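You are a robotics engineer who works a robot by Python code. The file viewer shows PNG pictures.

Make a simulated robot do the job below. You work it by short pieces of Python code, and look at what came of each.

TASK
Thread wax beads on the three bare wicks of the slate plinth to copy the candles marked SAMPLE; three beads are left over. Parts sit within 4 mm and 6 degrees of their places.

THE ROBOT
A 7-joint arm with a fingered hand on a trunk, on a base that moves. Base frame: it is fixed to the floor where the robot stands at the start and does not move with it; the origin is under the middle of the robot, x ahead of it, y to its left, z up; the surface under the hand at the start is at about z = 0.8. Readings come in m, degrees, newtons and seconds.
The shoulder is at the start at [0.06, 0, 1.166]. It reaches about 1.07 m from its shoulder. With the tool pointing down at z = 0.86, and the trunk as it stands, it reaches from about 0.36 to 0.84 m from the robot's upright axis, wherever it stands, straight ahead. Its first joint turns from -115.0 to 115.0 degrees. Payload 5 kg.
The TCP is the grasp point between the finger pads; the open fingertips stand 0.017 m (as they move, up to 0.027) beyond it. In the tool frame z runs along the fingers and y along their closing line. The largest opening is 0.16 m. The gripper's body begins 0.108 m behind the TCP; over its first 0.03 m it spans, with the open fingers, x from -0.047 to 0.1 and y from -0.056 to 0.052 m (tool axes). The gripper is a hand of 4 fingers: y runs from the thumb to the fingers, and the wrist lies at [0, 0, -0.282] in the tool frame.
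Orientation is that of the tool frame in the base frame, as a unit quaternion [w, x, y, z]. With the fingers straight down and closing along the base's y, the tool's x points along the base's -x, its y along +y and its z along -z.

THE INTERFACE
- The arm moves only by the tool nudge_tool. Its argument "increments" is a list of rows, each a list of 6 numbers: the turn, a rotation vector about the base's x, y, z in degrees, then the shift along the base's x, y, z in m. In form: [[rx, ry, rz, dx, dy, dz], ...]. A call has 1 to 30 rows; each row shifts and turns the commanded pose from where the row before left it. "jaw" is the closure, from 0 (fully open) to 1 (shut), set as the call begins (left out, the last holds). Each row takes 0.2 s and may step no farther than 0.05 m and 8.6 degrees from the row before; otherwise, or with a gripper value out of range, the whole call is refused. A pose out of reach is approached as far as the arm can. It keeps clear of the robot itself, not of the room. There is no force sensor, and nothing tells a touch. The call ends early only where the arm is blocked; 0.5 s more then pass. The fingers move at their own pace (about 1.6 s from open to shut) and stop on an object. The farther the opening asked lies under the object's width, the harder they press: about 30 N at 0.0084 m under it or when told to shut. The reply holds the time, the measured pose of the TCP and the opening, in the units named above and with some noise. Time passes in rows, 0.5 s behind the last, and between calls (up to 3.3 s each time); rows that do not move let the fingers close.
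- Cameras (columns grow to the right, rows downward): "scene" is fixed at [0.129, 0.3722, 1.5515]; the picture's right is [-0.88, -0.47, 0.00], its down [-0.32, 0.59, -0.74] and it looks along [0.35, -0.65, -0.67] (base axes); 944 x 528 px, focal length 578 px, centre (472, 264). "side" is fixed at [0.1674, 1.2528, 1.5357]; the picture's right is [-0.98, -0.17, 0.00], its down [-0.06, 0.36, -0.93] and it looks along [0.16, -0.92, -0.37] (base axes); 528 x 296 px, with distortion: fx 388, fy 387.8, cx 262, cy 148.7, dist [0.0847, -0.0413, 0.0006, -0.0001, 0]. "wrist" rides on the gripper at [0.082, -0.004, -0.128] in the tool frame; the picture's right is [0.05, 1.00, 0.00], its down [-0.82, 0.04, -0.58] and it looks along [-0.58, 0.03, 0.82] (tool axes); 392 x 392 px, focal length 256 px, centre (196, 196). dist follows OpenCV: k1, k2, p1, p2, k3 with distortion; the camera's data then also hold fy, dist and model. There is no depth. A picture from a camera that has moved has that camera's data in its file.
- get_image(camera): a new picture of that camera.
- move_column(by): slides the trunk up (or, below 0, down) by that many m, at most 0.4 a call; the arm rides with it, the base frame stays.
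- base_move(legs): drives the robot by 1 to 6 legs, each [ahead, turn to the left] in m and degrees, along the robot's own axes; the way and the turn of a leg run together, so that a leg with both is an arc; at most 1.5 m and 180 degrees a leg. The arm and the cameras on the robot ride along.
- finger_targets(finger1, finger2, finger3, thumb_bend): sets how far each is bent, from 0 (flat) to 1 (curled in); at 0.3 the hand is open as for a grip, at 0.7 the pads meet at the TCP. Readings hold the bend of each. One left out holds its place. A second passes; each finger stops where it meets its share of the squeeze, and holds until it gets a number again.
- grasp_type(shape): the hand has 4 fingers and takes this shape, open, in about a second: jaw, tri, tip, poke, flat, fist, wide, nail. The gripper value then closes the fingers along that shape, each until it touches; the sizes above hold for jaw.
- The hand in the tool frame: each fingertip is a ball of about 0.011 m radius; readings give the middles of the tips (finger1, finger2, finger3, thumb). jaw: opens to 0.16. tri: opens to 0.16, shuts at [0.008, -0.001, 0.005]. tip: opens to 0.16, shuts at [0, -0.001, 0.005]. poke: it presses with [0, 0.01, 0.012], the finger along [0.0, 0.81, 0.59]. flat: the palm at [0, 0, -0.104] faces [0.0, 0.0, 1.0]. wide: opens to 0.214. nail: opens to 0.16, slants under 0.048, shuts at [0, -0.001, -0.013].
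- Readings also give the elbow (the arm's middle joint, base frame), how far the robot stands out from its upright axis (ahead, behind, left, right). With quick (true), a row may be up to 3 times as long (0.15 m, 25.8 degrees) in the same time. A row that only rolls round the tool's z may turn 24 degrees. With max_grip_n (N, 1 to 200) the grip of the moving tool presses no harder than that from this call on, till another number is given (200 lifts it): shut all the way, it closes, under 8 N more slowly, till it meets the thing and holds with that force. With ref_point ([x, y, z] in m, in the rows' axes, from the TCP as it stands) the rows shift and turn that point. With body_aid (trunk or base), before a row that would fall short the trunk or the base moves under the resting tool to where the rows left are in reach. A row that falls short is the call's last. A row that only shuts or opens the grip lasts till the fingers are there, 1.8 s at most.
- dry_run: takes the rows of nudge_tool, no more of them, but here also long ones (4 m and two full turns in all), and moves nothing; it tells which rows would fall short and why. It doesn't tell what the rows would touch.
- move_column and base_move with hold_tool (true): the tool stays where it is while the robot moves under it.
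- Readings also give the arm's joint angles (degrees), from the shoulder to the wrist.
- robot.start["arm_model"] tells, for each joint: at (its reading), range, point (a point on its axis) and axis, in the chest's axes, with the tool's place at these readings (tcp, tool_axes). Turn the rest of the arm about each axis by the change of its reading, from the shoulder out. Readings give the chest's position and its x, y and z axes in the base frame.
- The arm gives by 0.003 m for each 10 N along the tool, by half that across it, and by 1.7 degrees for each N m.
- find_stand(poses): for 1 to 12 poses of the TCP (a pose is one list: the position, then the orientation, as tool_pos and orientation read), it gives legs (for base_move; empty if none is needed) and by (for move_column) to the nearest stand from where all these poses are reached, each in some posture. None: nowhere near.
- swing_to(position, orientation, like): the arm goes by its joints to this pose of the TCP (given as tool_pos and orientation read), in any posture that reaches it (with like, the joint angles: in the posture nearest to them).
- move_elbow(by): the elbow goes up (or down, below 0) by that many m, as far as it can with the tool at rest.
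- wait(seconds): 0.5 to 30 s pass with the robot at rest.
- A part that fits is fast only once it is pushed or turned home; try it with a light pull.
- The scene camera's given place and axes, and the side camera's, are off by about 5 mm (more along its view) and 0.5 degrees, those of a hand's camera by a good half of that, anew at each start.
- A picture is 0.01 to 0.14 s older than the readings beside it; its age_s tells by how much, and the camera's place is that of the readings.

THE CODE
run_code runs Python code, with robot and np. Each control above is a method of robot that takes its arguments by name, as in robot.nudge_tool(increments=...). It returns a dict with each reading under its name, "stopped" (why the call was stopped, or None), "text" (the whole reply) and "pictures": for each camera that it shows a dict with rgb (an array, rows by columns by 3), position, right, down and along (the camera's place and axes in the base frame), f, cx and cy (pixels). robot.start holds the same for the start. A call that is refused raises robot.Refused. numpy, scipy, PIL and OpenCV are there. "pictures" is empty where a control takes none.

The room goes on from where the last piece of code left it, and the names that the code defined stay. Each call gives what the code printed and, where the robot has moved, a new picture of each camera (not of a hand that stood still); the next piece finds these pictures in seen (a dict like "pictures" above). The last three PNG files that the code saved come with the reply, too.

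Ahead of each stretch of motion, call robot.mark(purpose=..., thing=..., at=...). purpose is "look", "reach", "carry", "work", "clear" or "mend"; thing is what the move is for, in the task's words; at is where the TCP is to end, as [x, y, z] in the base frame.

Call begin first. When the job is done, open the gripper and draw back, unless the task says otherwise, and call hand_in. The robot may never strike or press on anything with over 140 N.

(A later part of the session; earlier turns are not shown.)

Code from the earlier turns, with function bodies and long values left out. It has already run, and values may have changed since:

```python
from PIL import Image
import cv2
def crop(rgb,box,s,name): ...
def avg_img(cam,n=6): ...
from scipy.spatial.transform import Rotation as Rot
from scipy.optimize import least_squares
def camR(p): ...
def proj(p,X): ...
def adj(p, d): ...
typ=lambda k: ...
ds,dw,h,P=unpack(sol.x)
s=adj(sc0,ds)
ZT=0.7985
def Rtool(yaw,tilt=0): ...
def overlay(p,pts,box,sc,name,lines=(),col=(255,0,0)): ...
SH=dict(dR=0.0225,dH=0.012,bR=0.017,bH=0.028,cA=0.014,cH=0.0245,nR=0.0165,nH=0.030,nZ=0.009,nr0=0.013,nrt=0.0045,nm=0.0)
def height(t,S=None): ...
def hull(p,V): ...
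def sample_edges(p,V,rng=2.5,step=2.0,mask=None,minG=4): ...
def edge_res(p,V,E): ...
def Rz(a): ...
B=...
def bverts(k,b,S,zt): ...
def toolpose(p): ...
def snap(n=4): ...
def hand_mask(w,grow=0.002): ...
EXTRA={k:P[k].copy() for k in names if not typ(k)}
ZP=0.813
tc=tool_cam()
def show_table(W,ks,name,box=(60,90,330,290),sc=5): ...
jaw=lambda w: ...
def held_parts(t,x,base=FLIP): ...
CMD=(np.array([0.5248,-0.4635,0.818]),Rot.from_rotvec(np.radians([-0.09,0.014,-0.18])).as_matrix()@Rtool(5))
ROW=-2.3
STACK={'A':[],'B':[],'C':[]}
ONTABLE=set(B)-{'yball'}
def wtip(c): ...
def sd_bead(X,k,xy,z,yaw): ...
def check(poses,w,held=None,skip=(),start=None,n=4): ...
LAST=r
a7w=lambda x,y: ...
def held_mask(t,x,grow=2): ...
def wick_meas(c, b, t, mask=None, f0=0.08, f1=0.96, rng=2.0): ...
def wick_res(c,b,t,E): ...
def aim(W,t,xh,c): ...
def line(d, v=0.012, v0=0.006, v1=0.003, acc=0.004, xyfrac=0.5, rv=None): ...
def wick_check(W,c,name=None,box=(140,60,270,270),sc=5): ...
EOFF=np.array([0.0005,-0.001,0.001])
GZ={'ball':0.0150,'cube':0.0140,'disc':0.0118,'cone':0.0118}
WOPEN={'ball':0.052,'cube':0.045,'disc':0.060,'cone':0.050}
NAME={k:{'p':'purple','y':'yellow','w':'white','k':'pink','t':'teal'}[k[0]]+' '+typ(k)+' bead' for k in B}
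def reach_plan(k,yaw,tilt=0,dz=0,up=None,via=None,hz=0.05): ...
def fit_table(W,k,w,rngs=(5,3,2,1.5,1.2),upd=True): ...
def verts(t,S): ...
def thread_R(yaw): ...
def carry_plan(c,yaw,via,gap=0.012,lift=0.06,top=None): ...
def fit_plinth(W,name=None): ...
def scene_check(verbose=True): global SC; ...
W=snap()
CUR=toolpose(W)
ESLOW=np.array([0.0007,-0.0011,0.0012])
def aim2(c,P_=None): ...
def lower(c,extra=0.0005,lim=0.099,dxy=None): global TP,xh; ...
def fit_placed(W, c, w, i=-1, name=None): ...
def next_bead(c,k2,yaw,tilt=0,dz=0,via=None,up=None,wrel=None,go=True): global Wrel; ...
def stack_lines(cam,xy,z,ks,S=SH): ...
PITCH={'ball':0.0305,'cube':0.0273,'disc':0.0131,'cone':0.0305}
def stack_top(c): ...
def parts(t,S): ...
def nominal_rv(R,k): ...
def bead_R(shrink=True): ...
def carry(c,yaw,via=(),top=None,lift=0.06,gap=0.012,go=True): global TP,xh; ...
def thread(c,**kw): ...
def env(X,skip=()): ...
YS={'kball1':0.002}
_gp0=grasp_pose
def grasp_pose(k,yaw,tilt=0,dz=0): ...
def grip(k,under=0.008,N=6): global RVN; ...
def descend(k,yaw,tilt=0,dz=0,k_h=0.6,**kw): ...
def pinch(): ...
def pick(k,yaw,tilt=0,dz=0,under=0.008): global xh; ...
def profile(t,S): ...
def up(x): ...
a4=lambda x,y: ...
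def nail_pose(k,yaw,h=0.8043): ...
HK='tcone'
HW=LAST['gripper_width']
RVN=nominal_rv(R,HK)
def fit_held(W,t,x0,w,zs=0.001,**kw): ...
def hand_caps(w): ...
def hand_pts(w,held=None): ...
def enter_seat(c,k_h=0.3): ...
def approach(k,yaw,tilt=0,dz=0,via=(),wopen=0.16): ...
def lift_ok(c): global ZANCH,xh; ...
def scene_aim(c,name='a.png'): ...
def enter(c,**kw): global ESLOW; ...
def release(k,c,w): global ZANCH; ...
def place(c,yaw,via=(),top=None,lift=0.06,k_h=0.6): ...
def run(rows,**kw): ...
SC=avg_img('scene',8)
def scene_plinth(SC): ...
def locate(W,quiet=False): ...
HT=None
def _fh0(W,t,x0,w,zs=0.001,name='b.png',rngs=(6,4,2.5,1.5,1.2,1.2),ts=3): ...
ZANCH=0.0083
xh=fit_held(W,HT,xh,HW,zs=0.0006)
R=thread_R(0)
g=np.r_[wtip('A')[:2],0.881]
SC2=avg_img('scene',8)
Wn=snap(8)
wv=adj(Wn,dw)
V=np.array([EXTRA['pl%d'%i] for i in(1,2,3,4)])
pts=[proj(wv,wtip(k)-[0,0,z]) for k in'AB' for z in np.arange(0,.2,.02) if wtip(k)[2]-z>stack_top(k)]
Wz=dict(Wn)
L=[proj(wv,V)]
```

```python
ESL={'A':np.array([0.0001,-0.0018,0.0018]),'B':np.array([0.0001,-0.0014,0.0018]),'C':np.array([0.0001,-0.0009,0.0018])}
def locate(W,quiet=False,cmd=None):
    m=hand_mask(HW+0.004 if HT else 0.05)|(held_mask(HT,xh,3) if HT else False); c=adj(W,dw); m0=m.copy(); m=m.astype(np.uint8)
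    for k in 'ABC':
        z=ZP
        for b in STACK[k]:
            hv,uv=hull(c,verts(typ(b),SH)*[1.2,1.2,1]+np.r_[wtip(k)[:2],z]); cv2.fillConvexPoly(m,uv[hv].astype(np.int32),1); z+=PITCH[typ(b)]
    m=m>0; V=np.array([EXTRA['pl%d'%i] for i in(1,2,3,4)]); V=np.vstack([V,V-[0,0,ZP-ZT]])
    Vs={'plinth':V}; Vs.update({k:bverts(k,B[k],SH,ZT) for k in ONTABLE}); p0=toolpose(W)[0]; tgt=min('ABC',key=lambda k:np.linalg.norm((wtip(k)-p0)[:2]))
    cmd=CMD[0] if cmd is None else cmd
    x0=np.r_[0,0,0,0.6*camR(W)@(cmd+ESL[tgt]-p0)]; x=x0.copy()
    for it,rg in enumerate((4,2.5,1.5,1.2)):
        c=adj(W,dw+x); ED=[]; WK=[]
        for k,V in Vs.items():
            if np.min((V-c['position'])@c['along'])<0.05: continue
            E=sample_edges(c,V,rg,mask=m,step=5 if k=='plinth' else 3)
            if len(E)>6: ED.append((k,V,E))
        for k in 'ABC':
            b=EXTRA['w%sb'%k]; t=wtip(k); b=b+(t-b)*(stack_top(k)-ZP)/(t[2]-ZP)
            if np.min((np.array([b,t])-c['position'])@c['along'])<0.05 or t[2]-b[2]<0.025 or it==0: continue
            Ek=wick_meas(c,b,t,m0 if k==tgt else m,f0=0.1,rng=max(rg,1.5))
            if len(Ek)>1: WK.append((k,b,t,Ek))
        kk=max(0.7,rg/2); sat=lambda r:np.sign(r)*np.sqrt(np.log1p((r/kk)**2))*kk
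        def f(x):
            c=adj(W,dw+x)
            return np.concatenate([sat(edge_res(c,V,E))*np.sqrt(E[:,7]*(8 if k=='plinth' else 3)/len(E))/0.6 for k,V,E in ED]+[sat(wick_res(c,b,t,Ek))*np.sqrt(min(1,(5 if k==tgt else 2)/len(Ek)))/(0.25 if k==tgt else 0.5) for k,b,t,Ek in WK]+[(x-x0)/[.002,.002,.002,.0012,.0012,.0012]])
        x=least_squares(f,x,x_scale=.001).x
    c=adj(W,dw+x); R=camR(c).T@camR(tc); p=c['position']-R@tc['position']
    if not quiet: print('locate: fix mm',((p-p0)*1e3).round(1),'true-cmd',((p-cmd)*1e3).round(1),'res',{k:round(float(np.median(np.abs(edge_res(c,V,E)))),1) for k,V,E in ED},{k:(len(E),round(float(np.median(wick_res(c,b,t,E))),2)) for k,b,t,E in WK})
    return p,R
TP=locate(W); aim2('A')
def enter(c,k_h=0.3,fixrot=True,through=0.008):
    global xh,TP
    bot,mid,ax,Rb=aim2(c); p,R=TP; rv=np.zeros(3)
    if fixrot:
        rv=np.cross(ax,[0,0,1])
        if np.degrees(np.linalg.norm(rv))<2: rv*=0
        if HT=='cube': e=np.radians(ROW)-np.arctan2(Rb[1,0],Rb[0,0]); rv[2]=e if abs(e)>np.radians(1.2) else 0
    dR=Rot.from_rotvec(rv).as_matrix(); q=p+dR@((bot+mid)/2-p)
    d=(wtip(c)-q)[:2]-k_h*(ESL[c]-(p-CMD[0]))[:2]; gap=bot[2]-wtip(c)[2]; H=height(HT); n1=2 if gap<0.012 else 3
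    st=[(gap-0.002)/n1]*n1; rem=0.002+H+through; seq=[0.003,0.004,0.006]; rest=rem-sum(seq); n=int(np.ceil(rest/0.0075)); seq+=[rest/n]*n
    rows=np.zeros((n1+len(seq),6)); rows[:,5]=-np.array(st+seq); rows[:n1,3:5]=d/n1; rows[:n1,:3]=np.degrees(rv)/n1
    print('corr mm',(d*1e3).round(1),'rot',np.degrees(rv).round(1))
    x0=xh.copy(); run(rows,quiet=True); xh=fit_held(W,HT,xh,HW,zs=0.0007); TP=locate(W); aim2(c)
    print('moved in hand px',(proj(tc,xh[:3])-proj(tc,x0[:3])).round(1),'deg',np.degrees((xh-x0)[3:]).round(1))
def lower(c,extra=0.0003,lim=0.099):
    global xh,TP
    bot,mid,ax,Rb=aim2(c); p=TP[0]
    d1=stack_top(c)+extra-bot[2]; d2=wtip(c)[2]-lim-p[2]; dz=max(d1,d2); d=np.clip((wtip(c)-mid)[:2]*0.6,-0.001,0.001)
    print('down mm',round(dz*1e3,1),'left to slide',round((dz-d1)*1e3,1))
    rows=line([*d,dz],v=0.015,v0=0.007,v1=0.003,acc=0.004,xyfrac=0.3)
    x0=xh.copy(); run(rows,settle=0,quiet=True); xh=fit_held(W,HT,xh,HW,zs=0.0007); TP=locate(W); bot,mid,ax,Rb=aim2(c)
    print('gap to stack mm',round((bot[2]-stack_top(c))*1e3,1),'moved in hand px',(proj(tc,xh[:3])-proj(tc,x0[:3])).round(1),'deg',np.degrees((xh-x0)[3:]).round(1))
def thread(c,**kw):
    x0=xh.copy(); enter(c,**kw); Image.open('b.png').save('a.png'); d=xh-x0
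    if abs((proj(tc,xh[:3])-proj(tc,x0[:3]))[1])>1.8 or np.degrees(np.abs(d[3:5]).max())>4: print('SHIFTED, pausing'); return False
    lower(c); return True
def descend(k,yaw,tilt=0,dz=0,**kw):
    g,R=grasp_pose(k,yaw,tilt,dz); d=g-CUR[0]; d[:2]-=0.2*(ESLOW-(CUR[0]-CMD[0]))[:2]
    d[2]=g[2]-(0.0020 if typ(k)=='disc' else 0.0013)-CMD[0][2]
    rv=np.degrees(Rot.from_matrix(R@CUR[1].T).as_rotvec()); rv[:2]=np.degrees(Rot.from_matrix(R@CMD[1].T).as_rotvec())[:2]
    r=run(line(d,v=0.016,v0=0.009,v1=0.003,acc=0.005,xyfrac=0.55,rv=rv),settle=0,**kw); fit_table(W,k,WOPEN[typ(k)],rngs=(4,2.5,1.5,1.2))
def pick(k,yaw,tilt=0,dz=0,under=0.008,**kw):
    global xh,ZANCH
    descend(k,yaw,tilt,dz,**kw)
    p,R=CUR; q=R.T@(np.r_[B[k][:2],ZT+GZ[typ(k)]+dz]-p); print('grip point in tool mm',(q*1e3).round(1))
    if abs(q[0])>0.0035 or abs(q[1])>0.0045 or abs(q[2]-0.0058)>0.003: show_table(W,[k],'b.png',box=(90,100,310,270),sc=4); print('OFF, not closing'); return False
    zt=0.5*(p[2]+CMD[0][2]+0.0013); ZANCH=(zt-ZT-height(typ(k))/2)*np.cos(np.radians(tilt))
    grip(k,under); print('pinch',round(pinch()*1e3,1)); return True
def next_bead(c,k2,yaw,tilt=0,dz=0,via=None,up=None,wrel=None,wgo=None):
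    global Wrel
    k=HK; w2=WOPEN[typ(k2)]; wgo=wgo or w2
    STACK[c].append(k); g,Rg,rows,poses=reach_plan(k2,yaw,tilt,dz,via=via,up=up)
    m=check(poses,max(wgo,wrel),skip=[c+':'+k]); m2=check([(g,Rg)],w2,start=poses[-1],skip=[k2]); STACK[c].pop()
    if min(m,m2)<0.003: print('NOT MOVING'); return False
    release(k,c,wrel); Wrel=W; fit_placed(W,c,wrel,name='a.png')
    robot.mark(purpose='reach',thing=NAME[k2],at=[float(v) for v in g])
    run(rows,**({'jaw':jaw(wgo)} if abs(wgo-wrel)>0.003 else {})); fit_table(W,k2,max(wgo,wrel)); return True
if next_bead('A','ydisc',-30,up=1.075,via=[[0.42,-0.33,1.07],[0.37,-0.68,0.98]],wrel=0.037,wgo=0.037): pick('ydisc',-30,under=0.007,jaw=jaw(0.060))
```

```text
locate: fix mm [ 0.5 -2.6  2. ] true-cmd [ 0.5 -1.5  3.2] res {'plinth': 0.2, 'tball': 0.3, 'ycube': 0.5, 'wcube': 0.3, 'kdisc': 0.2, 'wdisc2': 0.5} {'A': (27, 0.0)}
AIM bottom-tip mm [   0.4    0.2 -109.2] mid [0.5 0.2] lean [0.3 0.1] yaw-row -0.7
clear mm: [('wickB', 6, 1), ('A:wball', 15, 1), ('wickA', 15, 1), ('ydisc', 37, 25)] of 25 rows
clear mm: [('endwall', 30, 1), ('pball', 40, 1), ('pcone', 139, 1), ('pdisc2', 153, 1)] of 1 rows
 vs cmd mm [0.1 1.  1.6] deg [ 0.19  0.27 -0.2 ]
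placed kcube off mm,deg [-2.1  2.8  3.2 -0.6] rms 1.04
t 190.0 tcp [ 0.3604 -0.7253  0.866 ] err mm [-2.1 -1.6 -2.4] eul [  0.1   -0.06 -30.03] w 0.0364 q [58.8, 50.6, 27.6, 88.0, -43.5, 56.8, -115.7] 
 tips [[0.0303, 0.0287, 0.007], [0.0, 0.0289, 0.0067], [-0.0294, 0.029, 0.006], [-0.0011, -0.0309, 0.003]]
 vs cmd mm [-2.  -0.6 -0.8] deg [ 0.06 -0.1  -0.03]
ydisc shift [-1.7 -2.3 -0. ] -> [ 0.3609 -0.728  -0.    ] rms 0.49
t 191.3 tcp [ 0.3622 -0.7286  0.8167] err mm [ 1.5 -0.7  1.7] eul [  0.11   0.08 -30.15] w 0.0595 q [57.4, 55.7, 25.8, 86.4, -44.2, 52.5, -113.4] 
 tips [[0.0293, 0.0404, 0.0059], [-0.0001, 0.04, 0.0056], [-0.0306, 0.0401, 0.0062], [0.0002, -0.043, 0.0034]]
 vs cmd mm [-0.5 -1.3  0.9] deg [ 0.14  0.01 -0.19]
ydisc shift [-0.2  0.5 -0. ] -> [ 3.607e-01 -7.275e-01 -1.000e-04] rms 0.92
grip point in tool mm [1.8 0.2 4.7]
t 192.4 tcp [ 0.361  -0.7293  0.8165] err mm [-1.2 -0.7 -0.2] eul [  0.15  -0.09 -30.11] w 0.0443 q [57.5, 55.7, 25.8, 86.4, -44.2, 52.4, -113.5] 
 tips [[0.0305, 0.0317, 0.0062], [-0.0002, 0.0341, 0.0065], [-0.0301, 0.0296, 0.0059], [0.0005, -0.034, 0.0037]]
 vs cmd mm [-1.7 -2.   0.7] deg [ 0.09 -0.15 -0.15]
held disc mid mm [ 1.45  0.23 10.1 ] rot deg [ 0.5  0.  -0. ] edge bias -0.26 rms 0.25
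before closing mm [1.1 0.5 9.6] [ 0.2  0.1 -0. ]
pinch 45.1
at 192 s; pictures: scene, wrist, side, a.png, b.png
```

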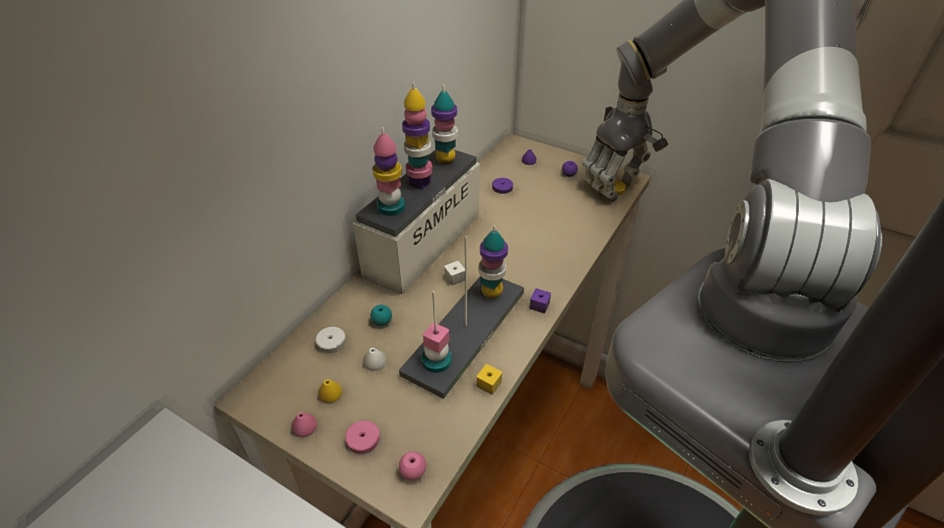

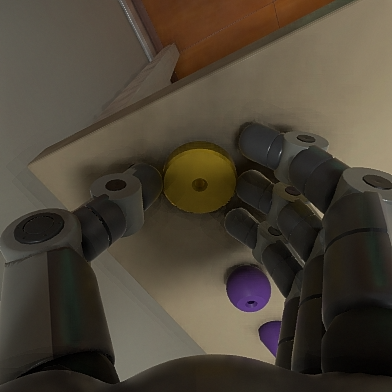

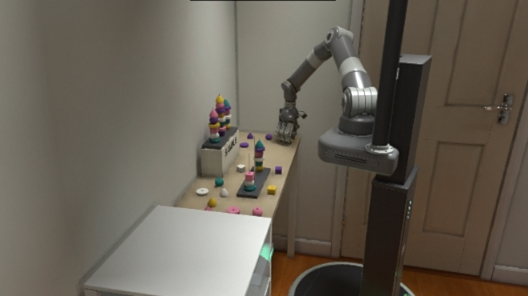

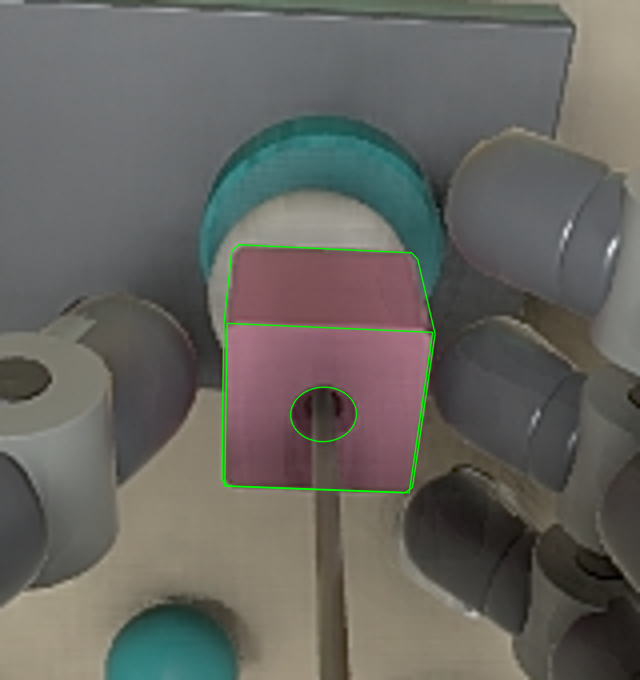

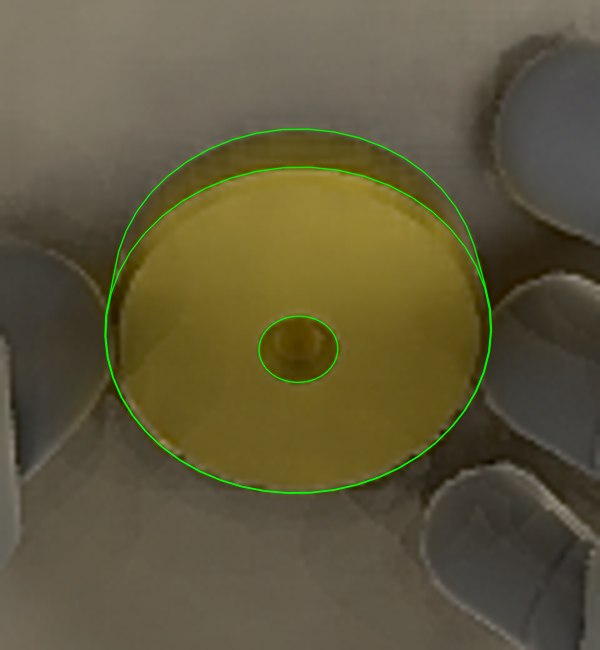

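```python
import inspect
if lift_ok('A'): print(place('A',-22,via=[[0.40,-0.55,1.03],[0.44,-0.30,1.065]],top=1.068,k_h=0.3))
```

```text
vs cmd mm [-0.2 -0.8  0.6] deg [ 0.   -0.11 -0.15]
held disc mid mm [ 0.95  1.25 10.09] rot deg [ 1.  -0.4 -0. ] edge bias -0.05 rms 0.26
lift check: image shift px [1.5 0.7] z -0.0
clear mm: [('wickA', 13, 25), ('wickB', 31, 25), ('endwall', 33, 1), ('pball', 43, 1)] of 25 rows
t 198.6 tcp [ 0.4522 -0.1114  1.    ] err mm [-1.3 -0.2  0.2] eul [  0.26  -0.13 -22.04] w 0.0428 q [20.5, 17.6, 57.5, 125.8, -34.7, 53.7, -51.9] 
 tips [[0.0297, 0.0293, 0.0061], [-0.0002, 0.0341, 0.0065], [-0.0302, 0.0268, 0.0047], [-0.0002, -0.033, 0.0024]]
 vs cmd mm [-1.5 -1.   0.9] deg [ 0.08 -0.08 -0.04]
held disc mid mm [0.8  1.3  9.68] rot deg [ 0.4 -0.4 -0. ] edge bias -0.26 rms 0.2
locate: fix mm [ 0.8 -0.7  1.4] true-cmd [-0.7 -1.7  2.2] res {'plinth': 0.6, 'pcube': 0.6, 'ycube': 0.7, 'kcone': 0.3, 'kdisc': 0.3} {'A': (4, 0.01), 'B': (21, -0.0)}
AIM bottom-tip mm [-1.1 -0.7 13.6] mid [-1.1 -0.7] lean [-0.1 -0.1] yaw-row 
moved in hand mm [-0.2  0.1 -0.4] deg [-0.6 -0.1  0. ]
AIM bottom-tip mm [-1.1 -0.7 13.6] mid [-1.1 -0.7] lean [-0.1 -0.1] yaw-row 
AIM bottom-tip mm [-1.1 -0.7 13.6] mid [-1.1 -0.7] lean [-0.1 -0.1] yaw-row 
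corr mm [0.8 0.7] rot [-0.  0.  0.]
 vs cmd mm [ 0.3 -1.2 -0. ] deg [ 0.14  0.06 -0.02]
held disc mid mm [1.16 1.39 9.65] rot deg [ 0.5  1.1 -0. ] edge bias -0.2 rms 0.23
locate: fix mm [ 0.2 -1.5  2.4] true-cmd [ 0.5 -2.7  2.4] res {'plinth': 0.1, 'tball': 0.6, 'pcube': 0.4, 'ycube': 0.4, 'kcone': 0.3, 'kdisc': 0.3} {'B': (19, -0.16)}
AIM bottom-tip mm [  0.6  -0.7 -21. ] mid [ 0.6 -0.7] lean [ 0.1 -0.1] yaw-row 
moved in hand px [ 0.2 -0.5] deg [0.1 1.5 0. ]
AIM bottom-tip mm [  0.6  -0.7 -21. ] mid [ 0.6 -0.7] lean [ 0.1 -0.1] yaw-row 
down mm -63.3 left to slide 0.0
 vs cmd mm [-0.5 -1.1  1.1] deg [ 0.13 -0.07 -0.08]
held disc mid mm [0.99 1.45 9.56] rot deg [ 0.1  0.5 -0. ] edge bias -0.11 rms 0.21
locate: fix mm [ 1.  -1.7  1.3] true-cmd [ 0.6 -2.9  2.4] res {'plinth': 0.1, 'tball': 0.4, 'ycube': 0.6, 'kdisc': 0.2} {'A': (15, -0.03), 'B': (3, 0.35)}
AIM bottom-tip mm [  0.6  -0.5 -84.2] mid [ 0.6 -0.5] lean [-0.1 -0. ] yaw-row 
gap to stack mm 0.4 moved in hand px [0.1 0.3] deg [-0.5 -0.5  0. ]
True
at 202 s; pictures: scene, wrist, side, a.png, b.png
```

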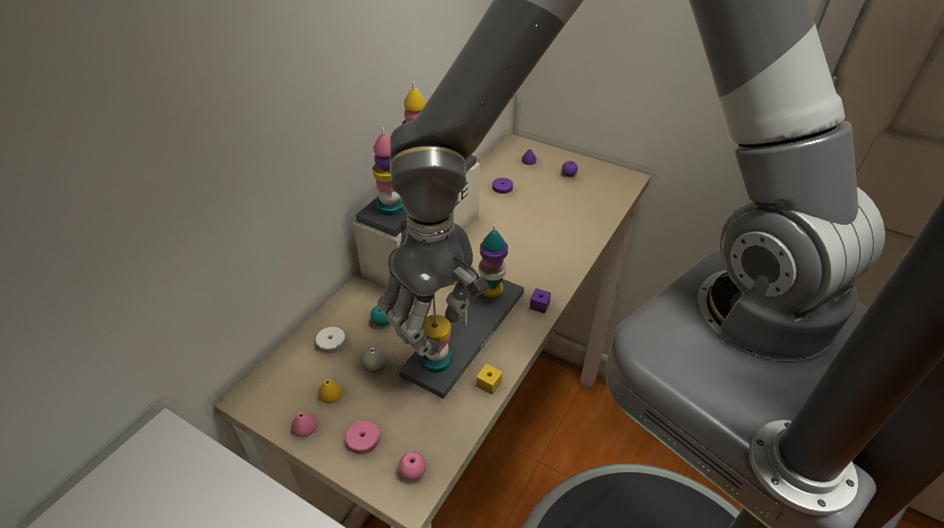

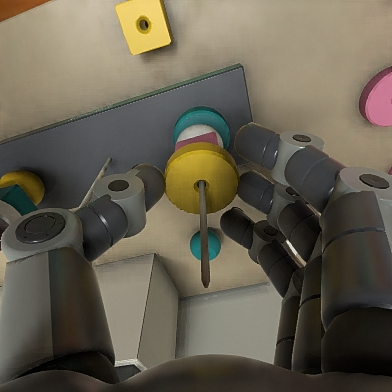

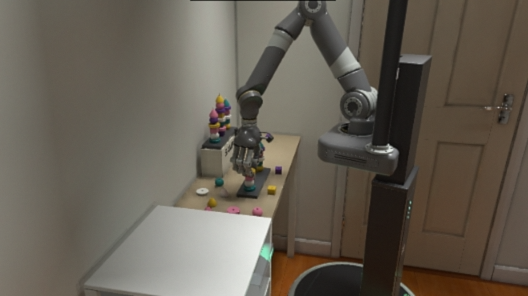

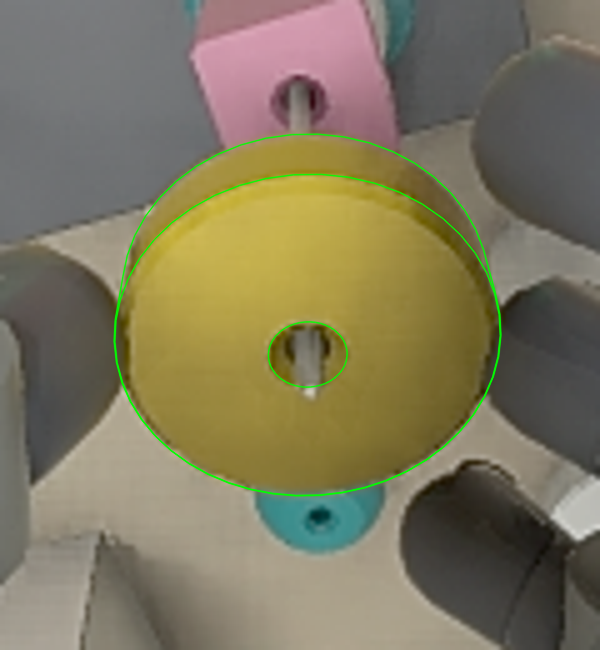

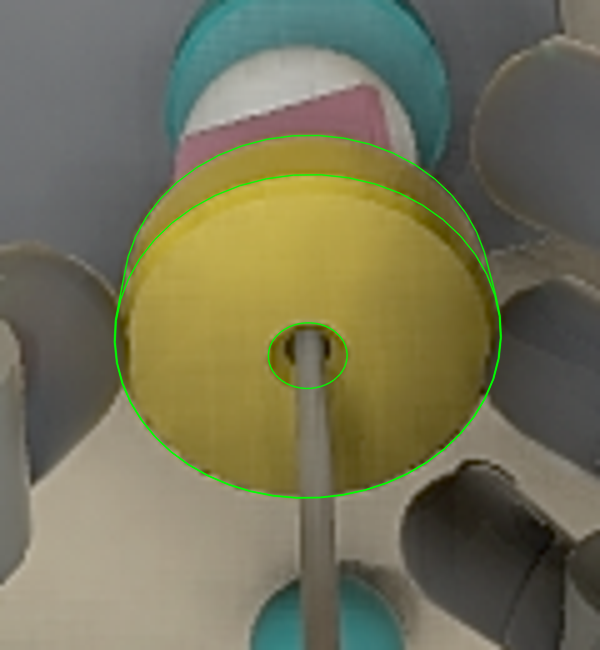

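```python
print(next_bead('A','pball',-30,via=[[0.44,-0.30,1.07],[0.46,-0.60,1.02]],up=1.07,wrel=0.054))
```

```text
clear mm: [('wickB', 11, 1), ('A:kcube', 14, 1), ('endwall', 23, 24), ('wickA', 24, 1)] of 24 rows
clear mm: [('endwall', 23, 1), ('pcone', 37, 1), ('pdisc2', 83, 1), ('wall', 141, 1)] of 1 rows
 vs cmd mm [ 0.3 -2.5 -0.3] deg [ 0.1  -0.07  0.  ]
placed ydisc off mm,deg [ 0.1 -0.2  0.7  0. ] rms 0.43
t 208.9 tcp [ 0.4721 -0.7359  0.8717] err mm [-2.3  1.   1.9] eul [  0.23  -0.03 -30.  ] w 0.0543 q [48.5, 59.7, 29.4, 69.1, -48.4, 68.6, -114.9] 
 tips [[0.0297, 0.0383, 0.0068], [0.0, 0.0382, 0.0058], [-0.0295, 0.0376, 0.0071], [0.0004, -0.039, 0.0042]]
 vs cmd mm [-2.1 -1.5  1.6] deg [ 0.18 -0.14  0.  ]
pball shift [-0.5 -2.5 -0. ] -> [ 0.4739 -0.738  -0.    ] rms 0.71
True
at 209 s; pictures: scene, wrist, side, a.png
```

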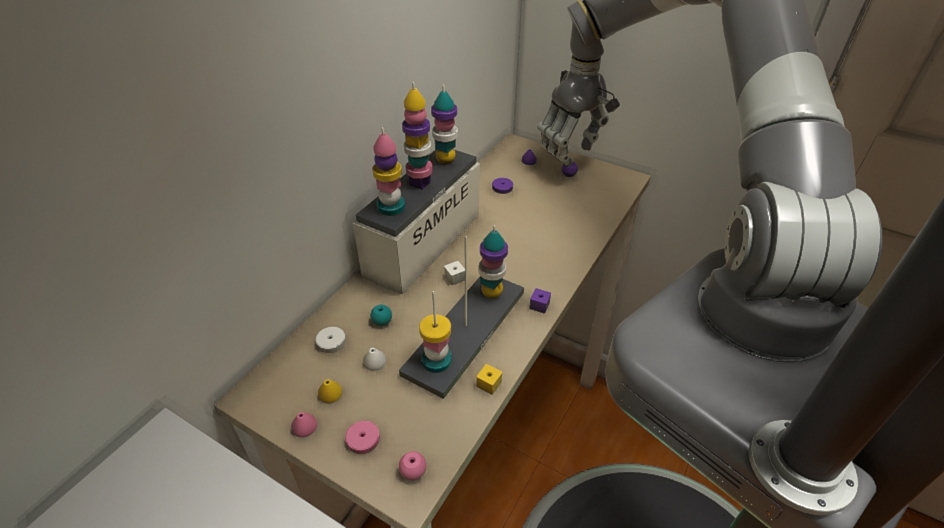

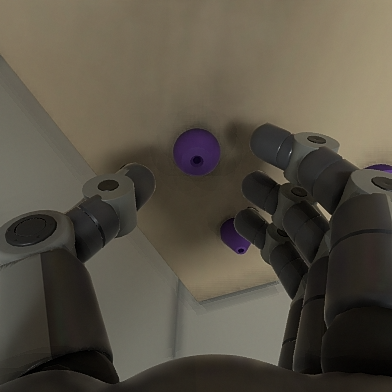

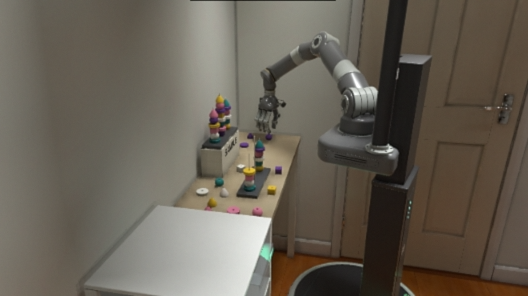

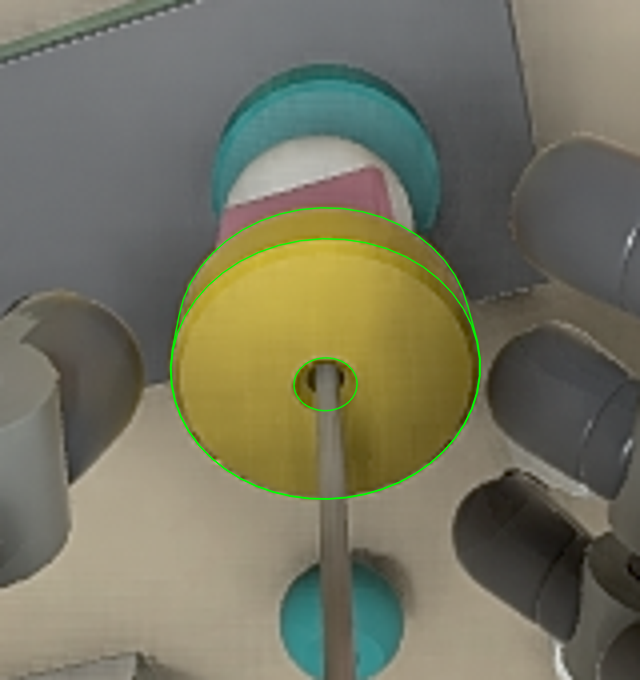

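```python
print(pick('pball',-30))
```

```text
t 210.6 tcp [ 0.4755 -0.7394  0.82  ] err mm [ 1.8 -1.3 -1.4] eul [  0.2   -0.12 -29.92] w 0.0543 q [47.4, 64.8, 28.1, 66.9, -48.6, 64.9, -113.5] 
 tips [[0.0297, 0.0383, 0.0068], [0.0, 0.0382, 0.0058], [-0.0295, 0.0376, 0.0071], [0.0004, -0.039, 0.0042]]
 vs cmd mm [-0.2 -2.8  0.2] deg [ 0.11 -0.2   0.08]
pball shift [-0.6  0.4  0. ] -> [ 0.4732 -0.7376 -0.    ] rms 0.66
grip point in tool mm [2.9 0.4 4.7]
t 211.9 tcp [ 0.4753 -0.7395  0.8203] err mm [-0.3 -0.1  0.3] eul [  0.21  -0.13 -29.92] w 0.0309 q [47.5, 64.8, 28.1, 66.9, -48.6, 64.9, -113.5] 
 tips [[0.0294, 0.0224, 0.0058], [0.0003, 0.0279, 0.0074], [-0.0305, 0.0231, 0.0057], [0.0002, -0.0285, 0.0035]]
 vs cmd mm [-0.5 -2.9  0.5] deg [ 0.12 -0.22  0.09]
held ball mid mm [2.45 0.73 5.7 ] rot deg [ 0.8  1.2 -0. ] edge bias -0.01 rms 0.32
before closing mm [2.7 0.5 5.4] [ 0.2  0.1 -0. ]
pinch 33.4
True
at 212 s; pictures: scene, wrist, side, b.png
```

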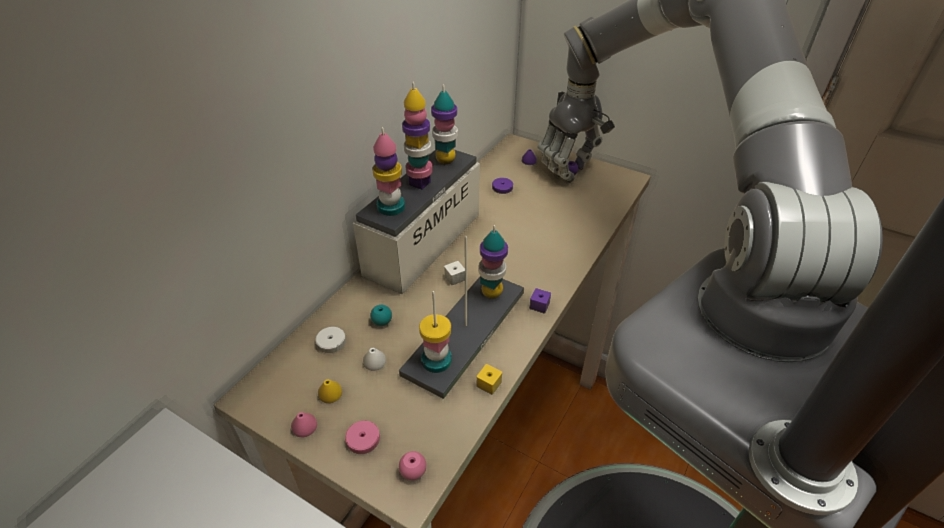

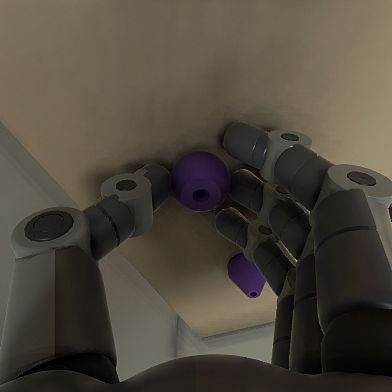

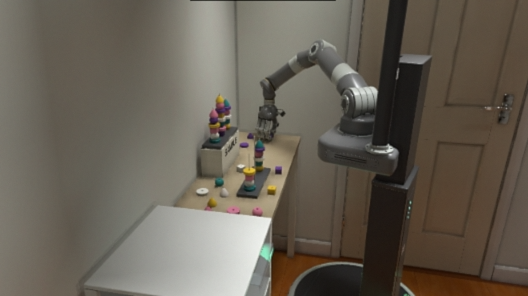

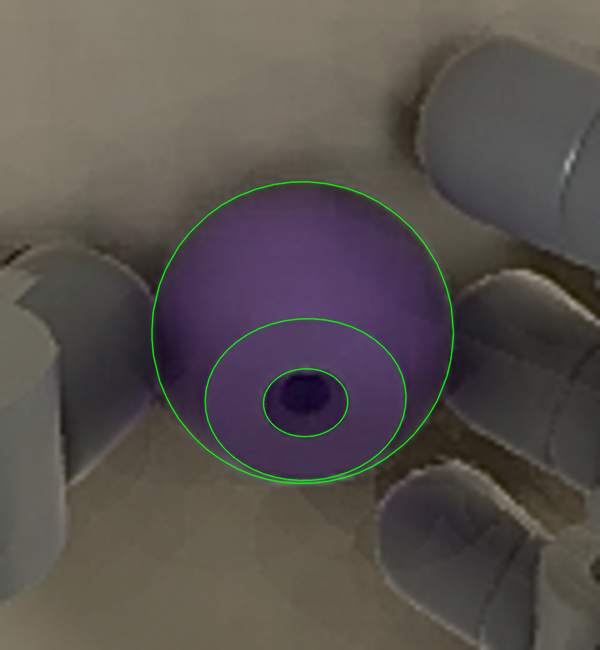

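```python
print(place('A',-22,via=[[0.46,-0.56,1.03],[0.45,-0.30,1.068]],top=1.07,k_h=0.3))
```

```text
clear mm: [('wickA', 8, 25), ('endwall', 26, 1), ('wickB', 32, 19), ('pcone', 37, 1)] of 25 rows
t 217.5 tcp [ 0.4553 -0.1133  1.0045] err mm [0.5 0.  1.2] eul [  0.17  -0.26 -22.2 ] w 0.0291 q [20.5, 17.3, 57.5, 125.3, -34.6, 54.3, -52.3] 
 tips [[0.0294, 0.0224, 0.0058], [0.0003, 0.0279, 0.0074], [-0.0305, 0.0231, 0.0057], [0.0002, -0.0286, 0.0044]]
 vs cmd mm [ 0.1 -2.8  1.7] deg [-0.1   0.01 -0.2 ]
held ball mid mm [2.75 0.16 5.77] rot deg [ 1.   0.3 -0. ] edge bias -0.04 rms 0.22
locate: fix mm [0.4 0.5 0.5] true-cmd [ 0.4 -2.3  2.2] res {'plinth': 0.5, 'pcube': 0.8, 'ycube': 0.7, 'kcone': 0.4, 'wcube': 0.5, 'kdisc': 0.2} {'A': (6, -0.01), 'B': (25, -0.1)}
AIM bottom-tip mm [-0.5 -1.7 13.1] mid [-0.6 -1.7] lean [-0.1  0. ] yaw-row 
moved in hand mm [ 0.3 -0.6  0.1] deg [ 0.1 -0.9 -0. ]
AIM bottom-tip mm [-0.5 -1.7 13.1] mid [-0.6 -1.7] lean [-0.1  0. ] yaw-row 
AIM bottom-tip mm [-0.5 -1.7 13.1] mid [-0.6 -1.7] lean [-0.1  0. ] yaw-row 
corr mm [0.6 1.6] rot [ 0.  0. -0.]
 vs cmd mm [ 0.  -2.2  1.1] deg [-0.01 -0.04 -0.19]
held ball mid mm [ 2.81 -0.15  5.75] rot deg [ 0.7  0.7 -0. ] edge bias -0.06 rms 0.25
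locate: fix mm [ 0.1 -1.3  1. ] true-cmd [ 0.1 -3.5  2.1] res {'plinth': 0.2, 'tball': 0.4, 'ycube': 0.6, 'kcone': 0.2, 'kdisc': 0.2} {'B': (23, -0.0)}
AIM bottom-tip mm [ -0.3  -1.6 -37.3] mid [-0.4 -1.6] lean [-0.2 -0. ] yaw-row 
moved in hand px [-0.5 -0.1] deg [-0.3  0.4 -0. ]
AIM bottom-tip mm [ -0.3  -1.6 -37.3] mid [-0.4 -1.6] lean [-0.2 -0. ] yaw-row 
down mm -33.9 left to slide 0.0
 vs cmd mm [-0.4 -1.3  1.3] deg [-0.1  -0.06 -0.12]
held ball mid mm [2.63 0.31 5.59] rot deg [ 0.9  1.  -0. ] edge bias 0.05 rms 0.23
locate: fix mm [ 0.2 -1.4  1.3] true-cmd [-0.2 -2.8  2.7] res {'plinth': 0.1, 'tball': 0.4, 'ycube': 0.5, 'kdisc': 0.4} {'A': (7, 0.12), 'B': (24, 0.27)}
AIM bottom-tip mm [ -0.1   0.4 -70.4] mid [-0.1  0.4] lean [-0.1  0.1] yaw-row 
gap to stack mm 1.1 moved in hand px [0.7 0.4] deg [ 0.2  0.3 -0. ]
True
at 222 s; pictures: scene, wrist, side, a.png, b.png
```

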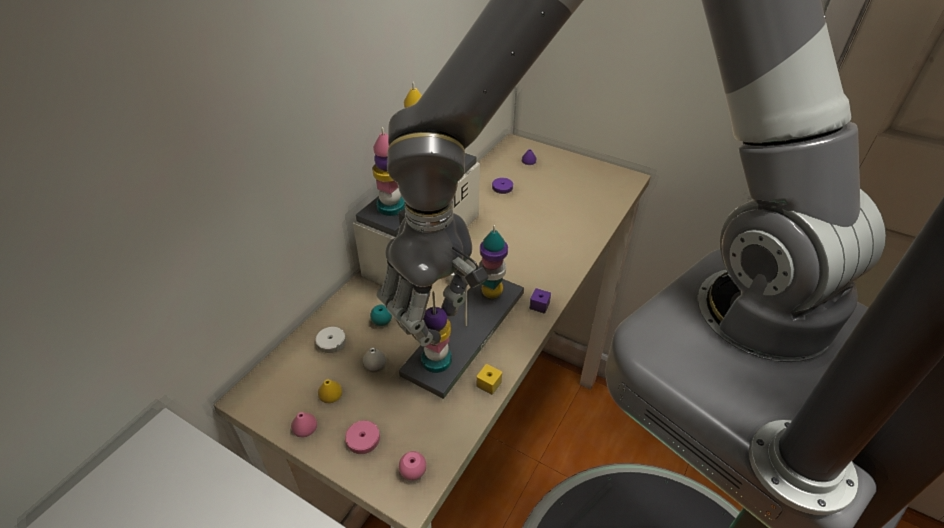

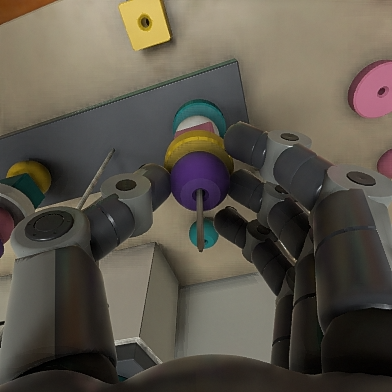

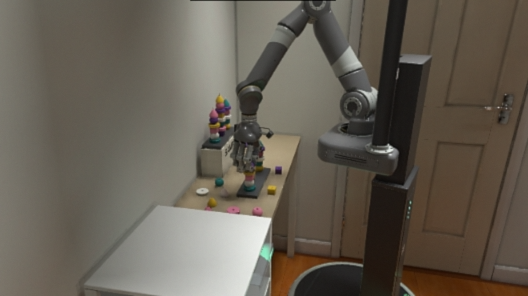

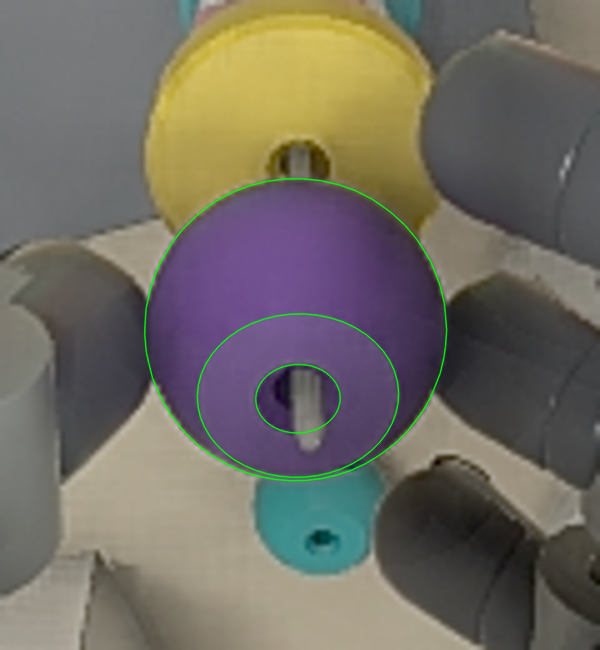

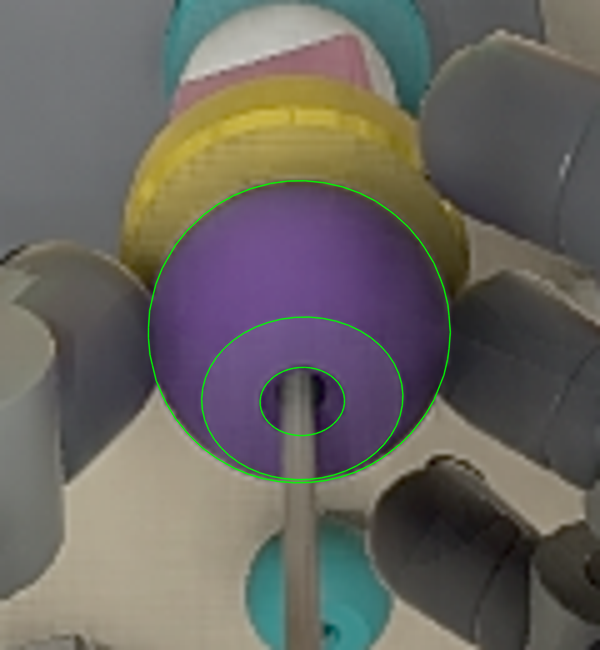

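```python
print(ESL,EOFF)
STACK['A'].append('pball')
for yaw in(-2.3,-15,-25,-45,-60,-92.3,15):
    for w in(0.037,0.054):
        p=np.r_[wtip('B')[:2],0.914]; R=Rtool(yaw); print(yaw,w,end=' '); check([(p,R)],w,start=(p+[0,0,0.1],R),skip=['wickB'])
for k,yaws in dict(pcube=[5.7],kdisc=[0,-20,-45,-60,-90],tball=[-20,-45,-60,-75,-90],wdisc2=[0,-20,-45,-60],ycube=[-4,-94],pdisc2=[0,-20,-45,-60],kball2=[0,-20,-45,-60,-90]).items():
    for yaw in yaws:
        g,R=grasp_pose(k,yaw,0,0); print(k,yaw,end=' '); check([(g,R)],WOPEN[typ(k)],start=(g+[0,0,0.1],R),skip=[k],n=3)
STACK['A'].pop()
```

```text
{'A': array([ 0.0001, -0.0018,  0.0018]), 'B': array([ 0.0001, -0.0014,  0.0018]), 'C': array([ 0.0001, -0.0009,  0.0018])} [ 0.0005 -0.001   0.001 ]
-2.3 0.037 clear mm: [('C:tcone', 3, 1), ('wickC', 6, 1), ('C:pdisc1', 12, 1), ('wickA', 15, 1)] of 1 rows
-2.3 0.054 clear mm: [('C:tcone', 0, 1), ('wickC', 1, 1), ('C:pdisc1', 5, 1), ('wickA', 10, 1)] of 1 rows
-15 0.037 clear mm: [('C:tcone', 5, 1), ('wickC', 8, 1), ('C:pdisc1', 12, 1), ('wickA', 14, 1)] of 1 rows
-15 0.054 clear mm: [('C:tcone', 2, 1), ('wickC', 5, 1), ('C:pdisc1', 6, 1), ('wickA', 9, 1)] of 1 rows
-25 0.037 clear mm: [('wickA', 8, 1), ('C:tcone', 11, 1), ('A:pball', 13, 1), ('C:pdisc1', 15, 1)] of 1 rows
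-25 0.054 clear mm: [('wickA', 4, 1), ('A:pball', 7, 1), ('C:tcone', 9, 1), ('C:pdisc1', 9, 1)] of 1 rows
-45 0.037 clear mm: [('A:pball', 9, 1), ('wickA', 10, 1), ('A:ydisc', 14, 1), ('C:pdisc1', 25, 1)] of 1 rows
-45 0.054 clear mm: [('A:pball', 5, 1), ('A:ydisc', 8, 1), ('wickA', 9, 1), ('C:pdisc1', 22, 1)] of 1 rows
-60 0.037 clear mm: [('A:pball', 15, 1), ('A:ydisc', 15, 1), ('wickA', 24, 1), ('A:kcube', 29, 1)] of 1 rows
-60 0.054 clear mm: [('A:ydisc', 13, 1), ('A:pball', 14, 1), ('wickA', 25, 1), ('A:kcube', 25, 1)] of 1 rows
-92.3 0.037 clear mm: [('C:pdisc1', 30, 1), ('A:ydisc', 31, 1), ('A:pball', 35, 1), ('C:kball1', 36, 1)] of 1 rows
-92.3 0.054 clear mm: [('C:pdisc1', 35, 1), ('A:ydisc', 35, 1), ('A:pball', 39, 1), ('C:kball1', 40, 1)] of 1 rows
15 0.037 clear mm: [('C:tcone', 7, 1), ('wickA', 11, 1), ('wickC', 12, 1), ('C:pdisc1', 13, 1)] of 1 rows
15 0.054 clear mm: [('C:tcone', 5, 1), ('wickA', 6, 1), ('C:pdisc1', 7, 1), ('wickC', 9, 1)] of 1 rows
pcube 5.7 clear mm: [('plinth', 3, 1), ('C:pdisc1', 15, 1), ('C:tcone', 17, 1)] of 1 rows
kdisc 0 clear mm: [('kcone', 31, 1), ('kball2', 40, 1), ('plinth', 56, 1)] of 1 rows
kdisc -20 clear mm: [('kcone', 17, 1), ('ycone', 54, 1), ('A:ydisc', 56, 1)] of 1 rows
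kdisc -45 clear mm: [('kcone', 7, 1), ('ycone', 33, 1), ('kball2', 38, 1)] of 1 rows
kdisc -60 clear mm: [('kcone', 13, 1), ('ycone', 22, 1), ('kball2', 26, 1)] of 1 rows
kdisc -90 clear mm: [('kcone', 13, 1), ('kball2', 14, 1), ('ycone', 16, 1)] of 1 rows
tball -20 clear mm: [('box', 7, 1), ('wcone', 12, 1), ('wdisc2', 20, 1)] of 1 rows
tball -45 clear mm: [('box', 6, 1), ('wdisc2', 17, 1), ('wcone', 26, 1)] of 1 rows
tball -60 clear mm: [('wdisc2', 12, 1), ('box', 16, 1), ('wall', 35, 1)] of 1 rows
tball -75 clear mm: [('wdisc2', 12, 1), ('box', 21, 1), ('wall', 36, 1)] of 1 rows
tball -90 clear mm: [('wdisc2', 18, 1), ('box', 23, 1), ('A:ydisc', 37, 1)] of 1 rows
wdisc2 0 clear mm: [('ycone', 18, 1), ('wall', 24, 1), ('tball', 26, 1)] of 1 rows
wdisc2 -20 clear mm: [('wall', 8, 1), ('tball', 18, 1), ('ycone', 30, 1)] of 1 rows
wdisc2 -45 clear mm: [('wall', -8, 1), ('tball', 19, 1), ('wcone', 33, 1)] of 1 rows
wdisc2 -60 clear mm: [('wall', -11, 1), ('wcone', 22, 1), ('tball', 26, 1)] of 1 rows
ycube -4 clear mm: [('plinth', 3, 1), ('A:ydisc', 24, 1), ('A:tdisc', 24, 1)] of 1 rows
ycube -94 clear mm: [('A:ydisc', -7, 1), ('plinth', -2, 1), ('A:pball', -1, 1)] of 1 rows
pdisc2 0 clear mm: [('box', 34, 1), ('pcone', 51, 1), ('wall', 57, 1)] of 1 rows
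pdisc2 -20 clear mm: [('box', 29, 1), ('wall', 42, 1), ('pcone', 55, 1)] of 1 rows
pdisc2 -45 clear mm: [('wall', 26, 1), ('box', 29, 1), ('sample-0.45', 61, 1)] of 1 rows
pdisc2 -60 clear mm: [('wall', 22, 1), ('box', 36, 1), ('sample-0.45', 66, 1)] of 1 rows
kball2 0 clear mm: [('kdisc', 39, 1), ('plinth', 67, 1), ('A:ydisc', 78, 1)] of 1 rows
kball2 -20 clear mm: [('kdisc', 24, 1), ('plinth', 74, 1), ('A:ydisc', 93, 1)] of 1 rows
kball2 -45 clear mm: [('kdisc', 10, 1), ('plinth', 90, 1), ('kcone', 93, 1)] of 1 rows
kball2 -60 clear mm: [('kdisc', 8, 1), ('kcone', 95, 1), ('plinth', 101, 1)] of 1 rows
kball2 -90 clear mm: [('kdisc', 17, 1), ('plinth', 78, 1), ('A:ydisc', 97, 1)] of 1 rows
at 222 s; pictures: none, as the robot has not moved
```

```python
XS={'pcube':0.0018,'ycube':0.0018}
def grasp_pose(k,yaw,tilt=0,dz=0):
    g,R=_gp0(k,yaw,tilt,dz); return g+R[:,1]*YS.get(k,0)+R[:,0]*XS.get(k,0),R
wrap45=lambda a:(a+45)%90-45
def thread_R(yaw):
    Rb=bead_R()
    if HT=='cube': return Rz(ROW+90*round((yaw-ROW)/90))@Rb.T
    ax=Rb[:,2]; v=np.cross(ax,[0,0,-1]); Rc=Rot.from_rotvec(v*np.arcsin(np.linalg.norm(v))/max(np.linalg.norm(v),1e-9)).as_matrix()
    return Rtool(yaw)@Rc
def aim2(c,P_=None):
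    p,R=P_ or TP; Rb=R@bead_R(); ax=Rb[:,2]; mid=p+R@xh[:3]; bot=mid-ax*height(HT)/2
    print('AIM bottom-tip mm',((bot-wtip(c))*1e3).round(1),'mid',((mid-wtip(c))[:2]*1e3).round(1),'lean',np.degrees(ax[:2]).round(1),'yaw-row',round(float(wrap45(np.degrees(np.arctan2(Rb[1,0],Rb[0,0]))-ROW)),1) if HT=='cube' else '')
    return bot,mid,ax,Rb
def enter(c,k_h=0.3,fixrot=True,through=0.008):
    global xh,TP
    bot,mid,ax,Rb=aim2(c); p,R=TP; rv=np.zeros(3)
    if fixrot:
        rv=np.cross(ax,[0,0,1])
        if np.degrees(np.linalg.norm(rv))<2: rv*=0
        if HT=='cube': e=np.radians(wrap45(ROW-np.degrees(np.arctan2(Rb[1,0],Rb[0,0])))); rv[2]=e if abs(e)>np.radians(1.2) else 0
    dR=Rot.from_rotvec(rv).as_matrix(); q=p+dR@((bot+mid)/2-p)
    d=(wtip(c)-q)[:2]-k_h*(ESL[c]-(p-CMD[0]))[:2]; gap=bot[2]-wtip(c)[2]; H=height(HT); n1=2 if gap<0.012 else 3
    st=[(gap-0.002)/n1]*n1
    if gap>0.025: st=list(np.array([0.2,0.3,0.25,0.15,0.10])*(gap-0.002)); n1=5
    rem=0.002+H+through; seq=[0.003,0.004,0.006]; rest=rem-sum(seq); n=int(np.ceil(rest/0.0075)); seq+=[rest/n]*n
    rows=np.zeros((n1+len(seq),6)); rows[:,5]=-np.array(st+seq); m=min(n1,3); rows[:m,3:5]=d/m; rows[:m,:3]=np.degrees(rv)/m
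    print('corr mm',(d*1e3).round(1),'rot',np.degrees(rv).round(1))
    x0=xh.copy(); run(rows,quiet=True); xh=fit_held(W,HT,xh,HW,zs=0.0007); TP=locate(W); aim2(c)
    print('moved in hand px',(proj(tc,xh[:3])-proj(tc,x0[:3])).round(1),'deg',np.degrees((xh-x0)[3:]).round(1))
print(B['pcube'],YS)
print(next_bead('A','pcube',B['pcube'][2],dz=0.001,via=[[0.375,-0.27,1.05]],up=1.07,wrel=0.047))
```

```text
[ 0.36421242 -0.31495053  5.14059494] {'kball1': 0.002}
clear mm: [('A:ydisc', 9, 1), ('wickB', 12, 1), ('wickA', 18, 1), ('C:pdisc1', 22, 12)] of 15 rows
clear mm: [('plinth', 4, 1), ('C:pdisc1', 16, 1), ('C:tcone', 19, 1), ('C:wdisc1', 21, 1)] of 1 rows
 vs cmd mm [-0.6 -1.4  0.9] deg [-0.13 -0.04 -0.12]
placed pball off mm,deg [-0.5  1.6  2.6 -0. ] rms 0.55
t 226.1 tcp [ 0.3618 -0.3148  0.8713] err mm [0.2 0.4 0.3] eul [ 0.11 -0.07  4.99] w 0.0469 q [31.7, 23.6, 31.8, 141.2, -40.2, 25.4, -91.6] 
 tips [[0.0301, 0.0331, 0.0061], [0.0005, 0.0341, 0.0062], [-0.0303, 0.0341, 0.0054], [0.0005, -0.0359, 0.004]]
 vs cmd mm [-0.4 -1.   1.2] deg [ 0.11 -0.06 -0.15]
pcube shift [-0.4  0.9  0.8] -> [ 0.3638 -0.3141  5.9484] rms 0.77
True
at 226 s; pictures: scene, wrist, side, a.png
```

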